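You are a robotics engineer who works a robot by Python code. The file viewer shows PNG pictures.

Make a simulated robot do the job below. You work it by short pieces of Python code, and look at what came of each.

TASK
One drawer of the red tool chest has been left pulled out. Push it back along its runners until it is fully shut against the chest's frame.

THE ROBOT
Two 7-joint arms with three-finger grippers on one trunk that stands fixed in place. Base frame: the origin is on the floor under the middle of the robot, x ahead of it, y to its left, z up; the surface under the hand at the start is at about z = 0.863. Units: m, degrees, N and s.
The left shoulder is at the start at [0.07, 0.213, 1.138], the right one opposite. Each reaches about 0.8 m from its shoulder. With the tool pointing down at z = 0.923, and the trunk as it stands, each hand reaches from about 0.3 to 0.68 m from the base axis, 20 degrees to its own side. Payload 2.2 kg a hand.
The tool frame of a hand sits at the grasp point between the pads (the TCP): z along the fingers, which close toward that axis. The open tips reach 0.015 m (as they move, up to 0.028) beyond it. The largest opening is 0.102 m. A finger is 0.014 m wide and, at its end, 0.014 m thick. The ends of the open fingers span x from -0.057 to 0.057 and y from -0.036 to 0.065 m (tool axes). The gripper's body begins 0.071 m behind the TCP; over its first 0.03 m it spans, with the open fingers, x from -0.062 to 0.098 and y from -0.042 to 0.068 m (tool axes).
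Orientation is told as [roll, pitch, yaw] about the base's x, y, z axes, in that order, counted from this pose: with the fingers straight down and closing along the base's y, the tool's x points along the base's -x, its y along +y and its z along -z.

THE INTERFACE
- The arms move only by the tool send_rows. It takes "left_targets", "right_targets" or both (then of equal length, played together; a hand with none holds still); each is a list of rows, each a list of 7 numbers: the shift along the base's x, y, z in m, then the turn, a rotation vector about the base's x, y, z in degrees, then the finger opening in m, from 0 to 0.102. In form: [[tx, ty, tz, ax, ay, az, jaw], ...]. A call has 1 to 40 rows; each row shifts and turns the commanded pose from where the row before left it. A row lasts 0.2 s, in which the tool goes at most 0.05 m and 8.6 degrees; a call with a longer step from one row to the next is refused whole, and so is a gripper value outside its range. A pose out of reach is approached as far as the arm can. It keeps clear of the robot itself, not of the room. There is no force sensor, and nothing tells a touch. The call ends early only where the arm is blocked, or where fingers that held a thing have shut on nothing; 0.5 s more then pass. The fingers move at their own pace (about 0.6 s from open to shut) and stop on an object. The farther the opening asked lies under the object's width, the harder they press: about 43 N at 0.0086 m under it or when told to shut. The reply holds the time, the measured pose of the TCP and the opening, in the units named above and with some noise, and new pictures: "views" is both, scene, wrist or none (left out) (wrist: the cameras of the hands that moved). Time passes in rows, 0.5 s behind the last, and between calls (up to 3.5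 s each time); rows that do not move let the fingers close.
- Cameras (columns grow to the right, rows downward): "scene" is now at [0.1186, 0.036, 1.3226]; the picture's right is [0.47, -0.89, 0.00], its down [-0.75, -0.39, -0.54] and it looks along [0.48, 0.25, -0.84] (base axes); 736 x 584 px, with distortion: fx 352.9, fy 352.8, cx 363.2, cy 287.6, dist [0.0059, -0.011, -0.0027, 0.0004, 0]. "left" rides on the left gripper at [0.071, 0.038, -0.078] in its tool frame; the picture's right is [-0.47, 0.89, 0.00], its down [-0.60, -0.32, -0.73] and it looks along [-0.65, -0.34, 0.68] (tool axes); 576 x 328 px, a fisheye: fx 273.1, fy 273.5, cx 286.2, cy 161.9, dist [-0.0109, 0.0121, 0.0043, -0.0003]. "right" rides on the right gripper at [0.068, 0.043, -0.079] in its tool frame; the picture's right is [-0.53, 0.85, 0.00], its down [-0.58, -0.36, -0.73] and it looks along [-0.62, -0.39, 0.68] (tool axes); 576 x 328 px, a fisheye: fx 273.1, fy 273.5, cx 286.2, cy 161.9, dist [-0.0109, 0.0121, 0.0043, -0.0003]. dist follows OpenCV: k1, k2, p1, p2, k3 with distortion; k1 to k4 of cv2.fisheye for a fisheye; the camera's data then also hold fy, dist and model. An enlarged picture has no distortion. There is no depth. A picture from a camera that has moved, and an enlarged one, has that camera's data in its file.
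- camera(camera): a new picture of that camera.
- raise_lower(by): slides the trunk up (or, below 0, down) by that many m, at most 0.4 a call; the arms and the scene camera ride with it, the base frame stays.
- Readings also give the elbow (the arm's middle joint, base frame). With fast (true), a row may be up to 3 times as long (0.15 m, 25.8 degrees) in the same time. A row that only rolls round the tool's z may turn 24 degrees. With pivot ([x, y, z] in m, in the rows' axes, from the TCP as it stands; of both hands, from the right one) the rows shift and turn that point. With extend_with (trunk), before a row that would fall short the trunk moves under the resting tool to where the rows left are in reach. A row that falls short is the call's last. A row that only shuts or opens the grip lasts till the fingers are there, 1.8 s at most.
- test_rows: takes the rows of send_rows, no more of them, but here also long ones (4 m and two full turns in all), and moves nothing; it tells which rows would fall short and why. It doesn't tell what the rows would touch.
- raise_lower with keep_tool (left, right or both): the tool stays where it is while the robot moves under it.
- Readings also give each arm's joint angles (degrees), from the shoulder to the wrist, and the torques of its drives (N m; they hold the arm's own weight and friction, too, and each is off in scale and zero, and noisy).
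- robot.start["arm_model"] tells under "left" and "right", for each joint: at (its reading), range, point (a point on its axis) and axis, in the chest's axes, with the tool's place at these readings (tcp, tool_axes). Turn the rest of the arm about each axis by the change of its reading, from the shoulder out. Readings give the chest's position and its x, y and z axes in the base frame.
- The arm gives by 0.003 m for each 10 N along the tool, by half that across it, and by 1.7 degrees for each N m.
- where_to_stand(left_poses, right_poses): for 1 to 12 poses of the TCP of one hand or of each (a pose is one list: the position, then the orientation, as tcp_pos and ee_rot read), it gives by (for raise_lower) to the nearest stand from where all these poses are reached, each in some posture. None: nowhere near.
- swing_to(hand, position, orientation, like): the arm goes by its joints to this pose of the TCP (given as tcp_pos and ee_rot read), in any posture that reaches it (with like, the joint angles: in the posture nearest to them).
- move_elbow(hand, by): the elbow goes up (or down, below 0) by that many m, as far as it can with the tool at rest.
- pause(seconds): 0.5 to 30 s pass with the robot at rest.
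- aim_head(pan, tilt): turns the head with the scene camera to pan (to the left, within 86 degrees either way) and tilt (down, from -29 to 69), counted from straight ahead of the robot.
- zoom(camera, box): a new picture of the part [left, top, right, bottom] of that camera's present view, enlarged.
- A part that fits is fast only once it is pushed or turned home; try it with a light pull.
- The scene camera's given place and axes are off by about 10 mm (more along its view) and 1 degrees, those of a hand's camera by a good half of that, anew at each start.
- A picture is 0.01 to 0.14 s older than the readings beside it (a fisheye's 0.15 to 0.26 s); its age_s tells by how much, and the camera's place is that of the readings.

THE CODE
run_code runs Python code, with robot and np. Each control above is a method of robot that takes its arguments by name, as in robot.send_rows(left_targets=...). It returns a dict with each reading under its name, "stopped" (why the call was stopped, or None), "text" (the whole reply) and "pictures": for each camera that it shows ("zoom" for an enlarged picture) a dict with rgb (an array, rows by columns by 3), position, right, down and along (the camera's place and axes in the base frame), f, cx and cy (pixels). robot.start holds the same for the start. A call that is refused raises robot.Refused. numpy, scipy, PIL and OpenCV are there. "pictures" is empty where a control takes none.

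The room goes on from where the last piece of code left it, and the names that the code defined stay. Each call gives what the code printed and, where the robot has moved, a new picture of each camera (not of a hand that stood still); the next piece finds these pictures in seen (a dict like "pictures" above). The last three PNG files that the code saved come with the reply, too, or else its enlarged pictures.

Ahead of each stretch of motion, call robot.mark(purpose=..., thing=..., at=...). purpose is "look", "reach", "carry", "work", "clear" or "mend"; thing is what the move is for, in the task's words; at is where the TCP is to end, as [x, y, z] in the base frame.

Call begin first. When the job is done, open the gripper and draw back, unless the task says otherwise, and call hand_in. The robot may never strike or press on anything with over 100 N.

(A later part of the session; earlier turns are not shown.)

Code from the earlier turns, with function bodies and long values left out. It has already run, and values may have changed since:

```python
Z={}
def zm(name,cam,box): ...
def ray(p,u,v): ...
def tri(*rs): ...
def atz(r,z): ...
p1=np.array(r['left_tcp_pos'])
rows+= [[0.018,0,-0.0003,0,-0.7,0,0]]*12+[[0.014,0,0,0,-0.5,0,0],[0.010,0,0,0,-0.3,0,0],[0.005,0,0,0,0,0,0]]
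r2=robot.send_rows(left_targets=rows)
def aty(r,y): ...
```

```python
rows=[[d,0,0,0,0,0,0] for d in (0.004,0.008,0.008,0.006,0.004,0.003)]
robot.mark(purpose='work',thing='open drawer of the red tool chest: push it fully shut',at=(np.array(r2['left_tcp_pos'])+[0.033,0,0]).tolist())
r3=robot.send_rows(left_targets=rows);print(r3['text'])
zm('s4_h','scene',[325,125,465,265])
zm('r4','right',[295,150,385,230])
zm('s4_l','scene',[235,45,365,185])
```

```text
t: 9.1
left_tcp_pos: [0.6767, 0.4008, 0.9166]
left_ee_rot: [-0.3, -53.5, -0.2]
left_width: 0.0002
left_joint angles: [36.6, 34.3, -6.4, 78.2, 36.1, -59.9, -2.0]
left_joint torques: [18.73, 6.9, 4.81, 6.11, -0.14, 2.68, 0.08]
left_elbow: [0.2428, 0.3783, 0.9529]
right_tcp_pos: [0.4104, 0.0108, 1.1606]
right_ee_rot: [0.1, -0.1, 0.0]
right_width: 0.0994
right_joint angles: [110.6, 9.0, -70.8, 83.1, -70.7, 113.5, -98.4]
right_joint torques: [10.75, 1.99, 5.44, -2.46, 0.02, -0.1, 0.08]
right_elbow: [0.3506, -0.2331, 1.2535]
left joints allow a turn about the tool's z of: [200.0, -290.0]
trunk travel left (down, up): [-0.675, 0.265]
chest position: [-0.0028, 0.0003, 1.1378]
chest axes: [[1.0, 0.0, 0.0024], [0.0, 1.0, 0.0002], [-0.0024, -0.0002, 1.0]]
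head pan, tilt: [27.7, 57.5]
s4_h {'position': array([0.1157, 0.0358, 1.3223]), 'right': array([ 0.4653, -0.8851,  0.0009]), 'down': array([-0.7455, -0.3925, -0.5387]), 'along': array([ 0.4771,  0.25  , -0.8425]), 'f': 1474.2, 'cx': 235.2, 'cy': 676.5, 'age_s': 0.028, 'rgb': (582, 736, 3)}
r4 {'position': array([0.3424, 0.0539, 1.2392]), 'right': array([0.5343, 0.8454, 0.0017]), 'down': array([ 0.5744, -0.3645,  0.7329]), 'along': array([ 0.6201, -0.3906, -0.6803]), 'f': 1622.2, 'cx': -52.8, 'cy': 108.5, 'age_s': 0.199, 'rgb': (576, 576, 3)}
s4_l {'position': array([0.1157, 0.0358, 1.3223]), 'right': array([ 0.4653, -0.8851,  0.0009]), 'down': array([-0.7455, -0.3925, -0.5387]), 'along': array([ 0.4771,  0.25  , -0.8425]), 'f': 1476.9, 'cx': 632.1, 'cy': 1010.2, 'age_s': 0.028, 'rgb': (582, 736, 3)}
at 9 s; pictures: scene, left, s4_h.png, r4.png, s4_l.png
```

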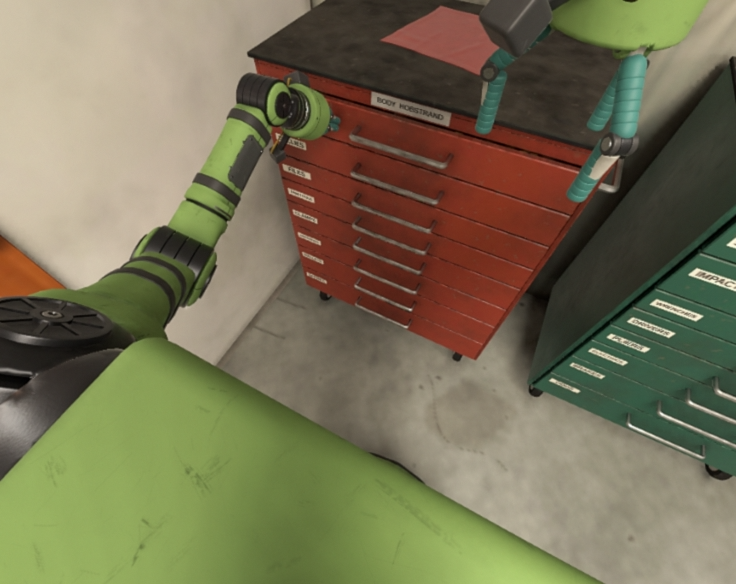

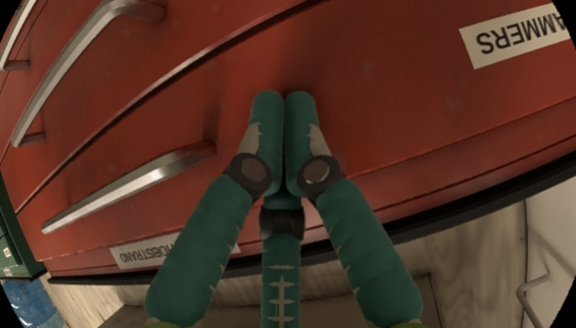

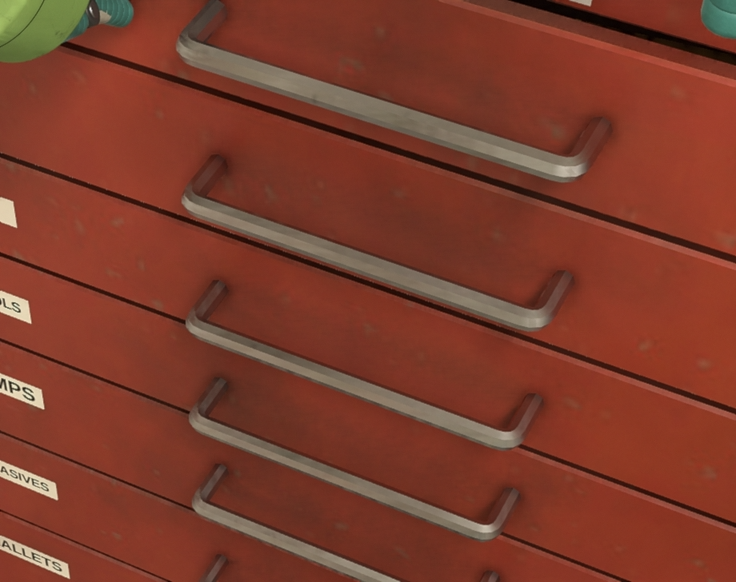

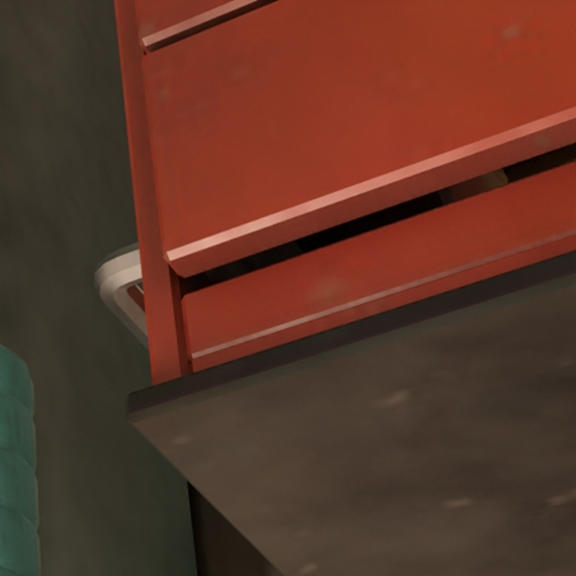

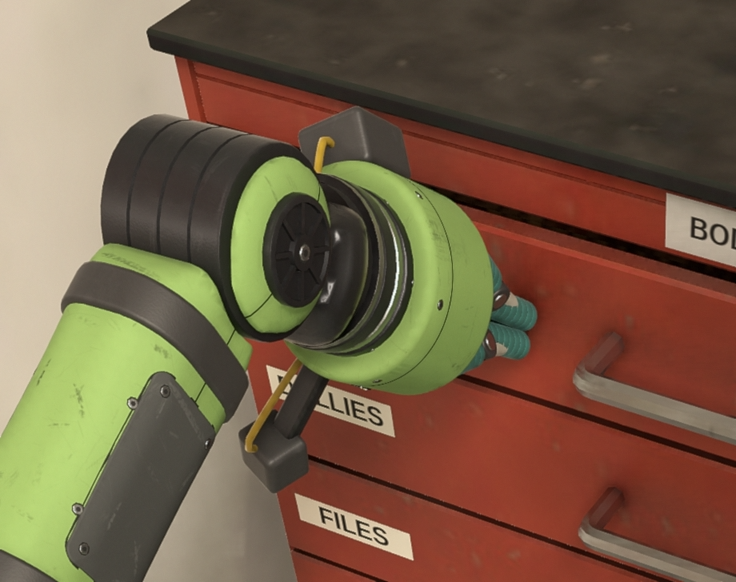

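```python
for n,uv in dict(open=(177,45),d2=(182,198),d3=(186,321),d4=(190,418),d5=(193,501)).items():
    print('bendL',n,aty(ray(Z['s4_h'],*uv),0.353).round(4))
for n,uv in dict(open=(601,123),d2=(564,276),d3=(534,399),d4=(511,493)).items():
    print('postR',n,aty(ray(Z['s4_h'],*uv),0.151).round(4))
zm('r5','right',[285,105,365,205])
zm('s5_r','scene',[490,150,610,310])
zm('s5_h','scene',[320,115,400,255])
```

```text
bendL open [0.6604 0.353  0.894 ]
bendL d2 [0.6599 0.353  0.8049]
bendL d3 [0.6594 0.353  0.7182]
bendL d4 [0.6599 0.353  0.6364]
bendL d5 [0.6599 0.353  0.5557]
postR open [0.6812 0.151  0.9075]
postR d2 [0.6825 0.151  0.8188]
postR d3 [0.6832 0.151  0.7316]
postR d4 [0.6836 0.151  0.6521]
r5 {'position': array([0.3424, 0.0539, 1.2392]), 'right': array([0.5343, 0.8454, 0.0017]), 'down': array([ 0.5744, -0.3645,  0.7329]), 'along': array([ 0.6201, -0.3906, -0.6803]), 'f': 1510.2, 'cx': 63.0, 'cy': 328.7, 'age_s': 0.199, 'rgb': (576, 576, 3)}
s5_r {'position': array([0.1157, 0.0358, 1.3223]), 'right': array([ 0.4653, -0.8851,  0.0009]), 'down': array([-0.7455, -0.3925, -0.5387]), 'along': array([ 0.4771,  0.25  , -0.8425]), 'f': 1285.8, 'cx': -311.7, 'cy': 498.9, 'age_s': 0.028, 'rgb': (582, 736, 3)}
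s5_h {'position': array([0.1157, 0.0358, 1.3223]), 'right': array([ 0.4653, -0.8851,  0.0009]), 'down': array([-0.7455, -0.3925, -0.5387]), 'along': array([ 0.4771,  0.25  , -0.8425]), 'f': 1475.9, 'cx': 381.4, 'cy': 718.5, 'age_s': 0.028, 'rgb': (582, 736, 3)}
at 9 s; pictures: r5.png, s5_r.png, s5_h.png
```

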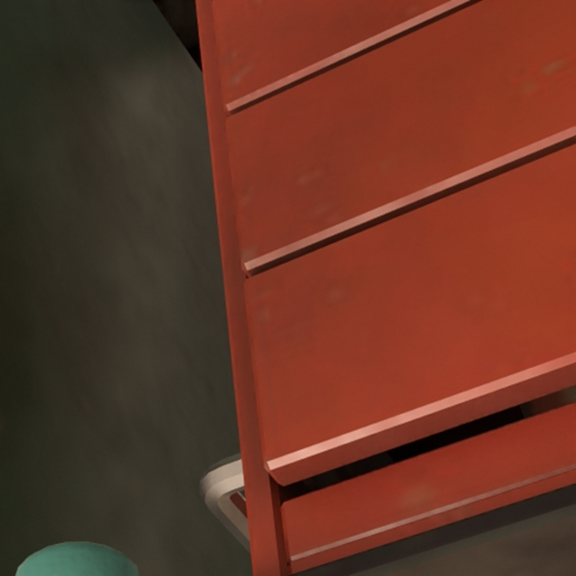

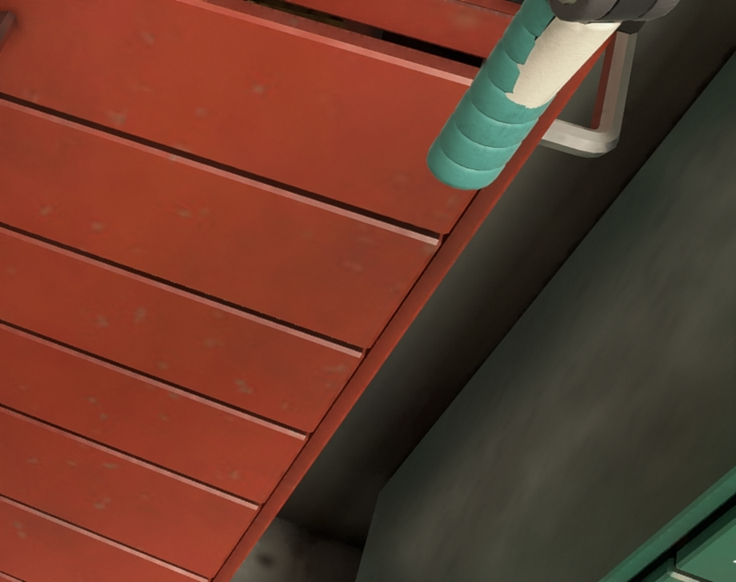

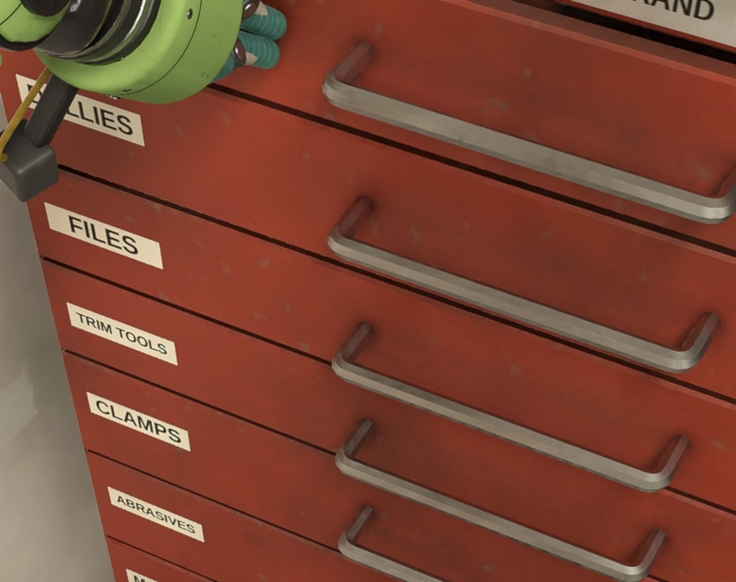

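```python
ds=(0.010,0.022,0.030,0.030,0.024,0.014,0.005)
rows=[[-d,0,0.25*d,0,0,0,(0.0 if i<2 else 0.1)] for i,d in enumerate(ds)]
tr=robot.test_rows(left_targets=rows);print(tr['text'])
robot.mark(purpose='clear',thing='shut drawer of the red tool chest',at=(np.array(r3['left_tcp_pos'])+np.sum(rows,0)[:3]).tolist())
r4=robot.send_rows(left_targets=rows);print(r4['text'])
zm('s6_h','scene',[325,125,465,265])
zm('r6','right',[285,105,365,205])
zm('s6_l','scene',[235,45,365,185])
```

```text
every row is in reach
t: 10.9
left_tcp_pos: [0.5458, 0.4028, 0.9474]
left_ee_rot: [-0.7, -53.7, 0.7]
left_width: 0.0981
left_joint angles: [9.9, 42.9, 11.8, 114.1, 41.2, -71.7, 8.9]
left_joint torques: [8.85, 10.21, 5.09, 4.35, -0.1, 0.87, 0.02]
left_elbow: [0.1368, 0.4242, 0.9287]
right_tcp_pos: [0.4134, 0.0103, 1.1603]
right_ee_rot: [0.1, 0.0, 0.0]
right_width: 0.0994
right_joint angles: [110.6, 9.1, -70.9, 83.2, -70.8, 113.5, -98.4]
right_joint torques: [11.1, 1.94, 5.34, -2.05, -0.01, -0.09, 0.12]
right_elbow: [0.3498, -0.2325, 1.254]
left joints allow a turn about the tool's z of: [220.0, -310.0]
trunk travel left (down, up): [-0.675, 0.265]
chest position: [0.0003, 0.0007, 1.1372]
chest axes: [[1.0, 0.0, 0.0001], [0.0, 1.0, -0.0001], [-0.0001, 0.0001, 1.0]]
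head pan, tilt: [27.7, 57.5]
s6_h {'position': array([0.1184, 0.0361, 1.3226]), 'right': array([ 4.653e-01, -8.851e-01,  1.000e-04]), 'down': array([-0.7467, -0.3926, -0.5369]), 'along': array([ 0.4753,  0.2498, -0.8436]), 'f': 1474.2, 'cx': 235.2, 'cy': 676.5, 'age_s': 0.036, 'rgb': (582, 736, 3)}
r6 {'position': array([0.3453, 0.0545, 1.2378]), 'right': array([ 5.352e-01,  8.447e-01, -4.000e-04]), 'down': array([ 0.576 , -0.3646,  0.7316]), 'along': array([ 0.6178, -0.3918, -0.6818]), 'f': 1510.2, 'cx': 63.0, 'cy': 328.7, 'age_s': 0.207, 'rgb': (576, 576, 3)}
s6_l {'position': array([0.1184, 0.0361, 1.3226]), 'right': array([ 4.653e-01, -8.851e-01,  1.000e-04]), 'down': array([-0.7467, -0.3926, -0.5369]), 'along': array([ 0.4753,  0.2498, -0.8436]), 'f': 1476.9, 'cx': 632.1, 'cy': 1010.2, 'age_s': 0.036, 'rgb': (582, 736, 3)}
at 11 s; pictures: scene, left, s6_h.png, r6.png, s6_l.png
```

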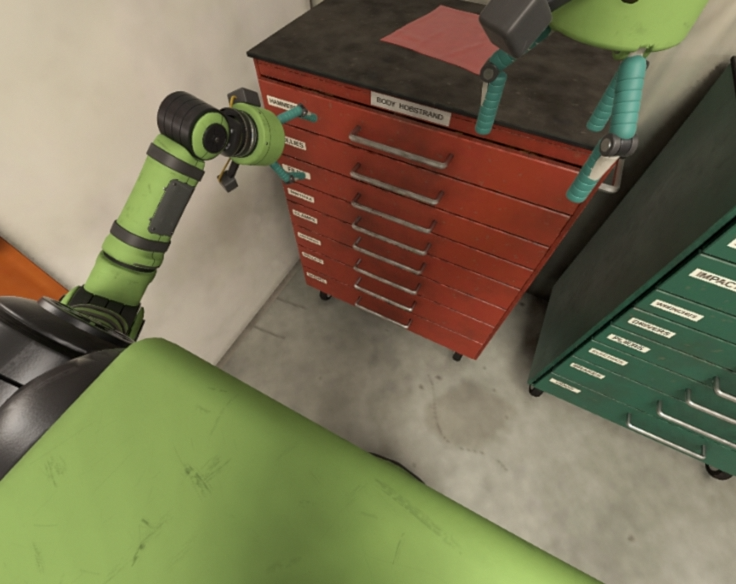

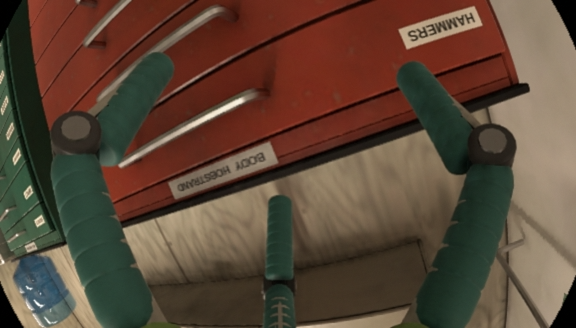

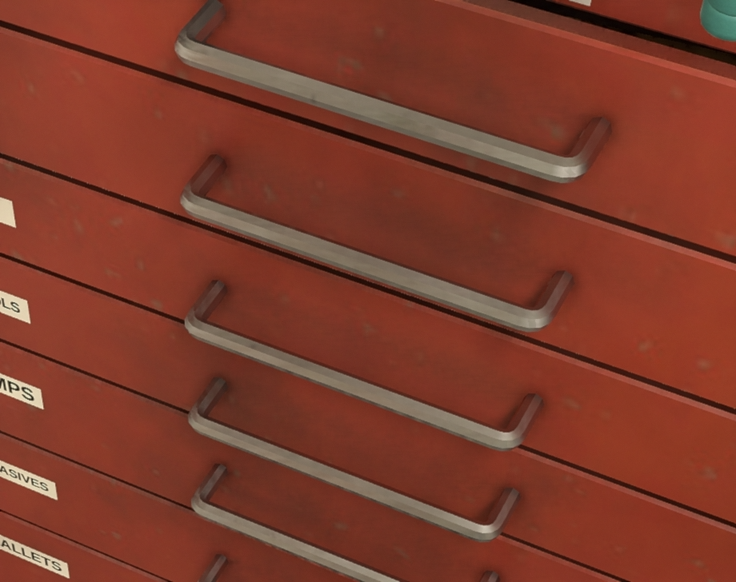

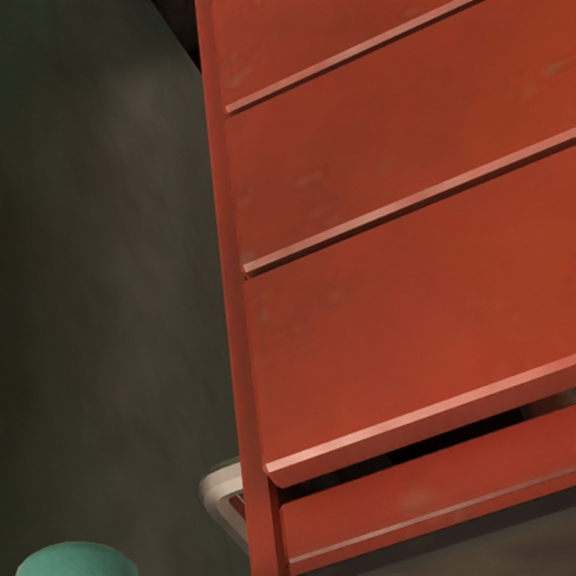

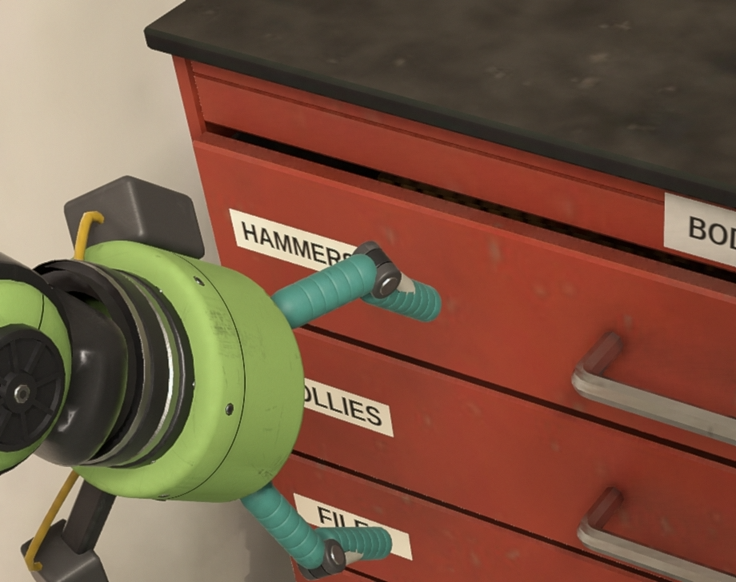

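Request:
hand_in()

```text
Handed in.
```

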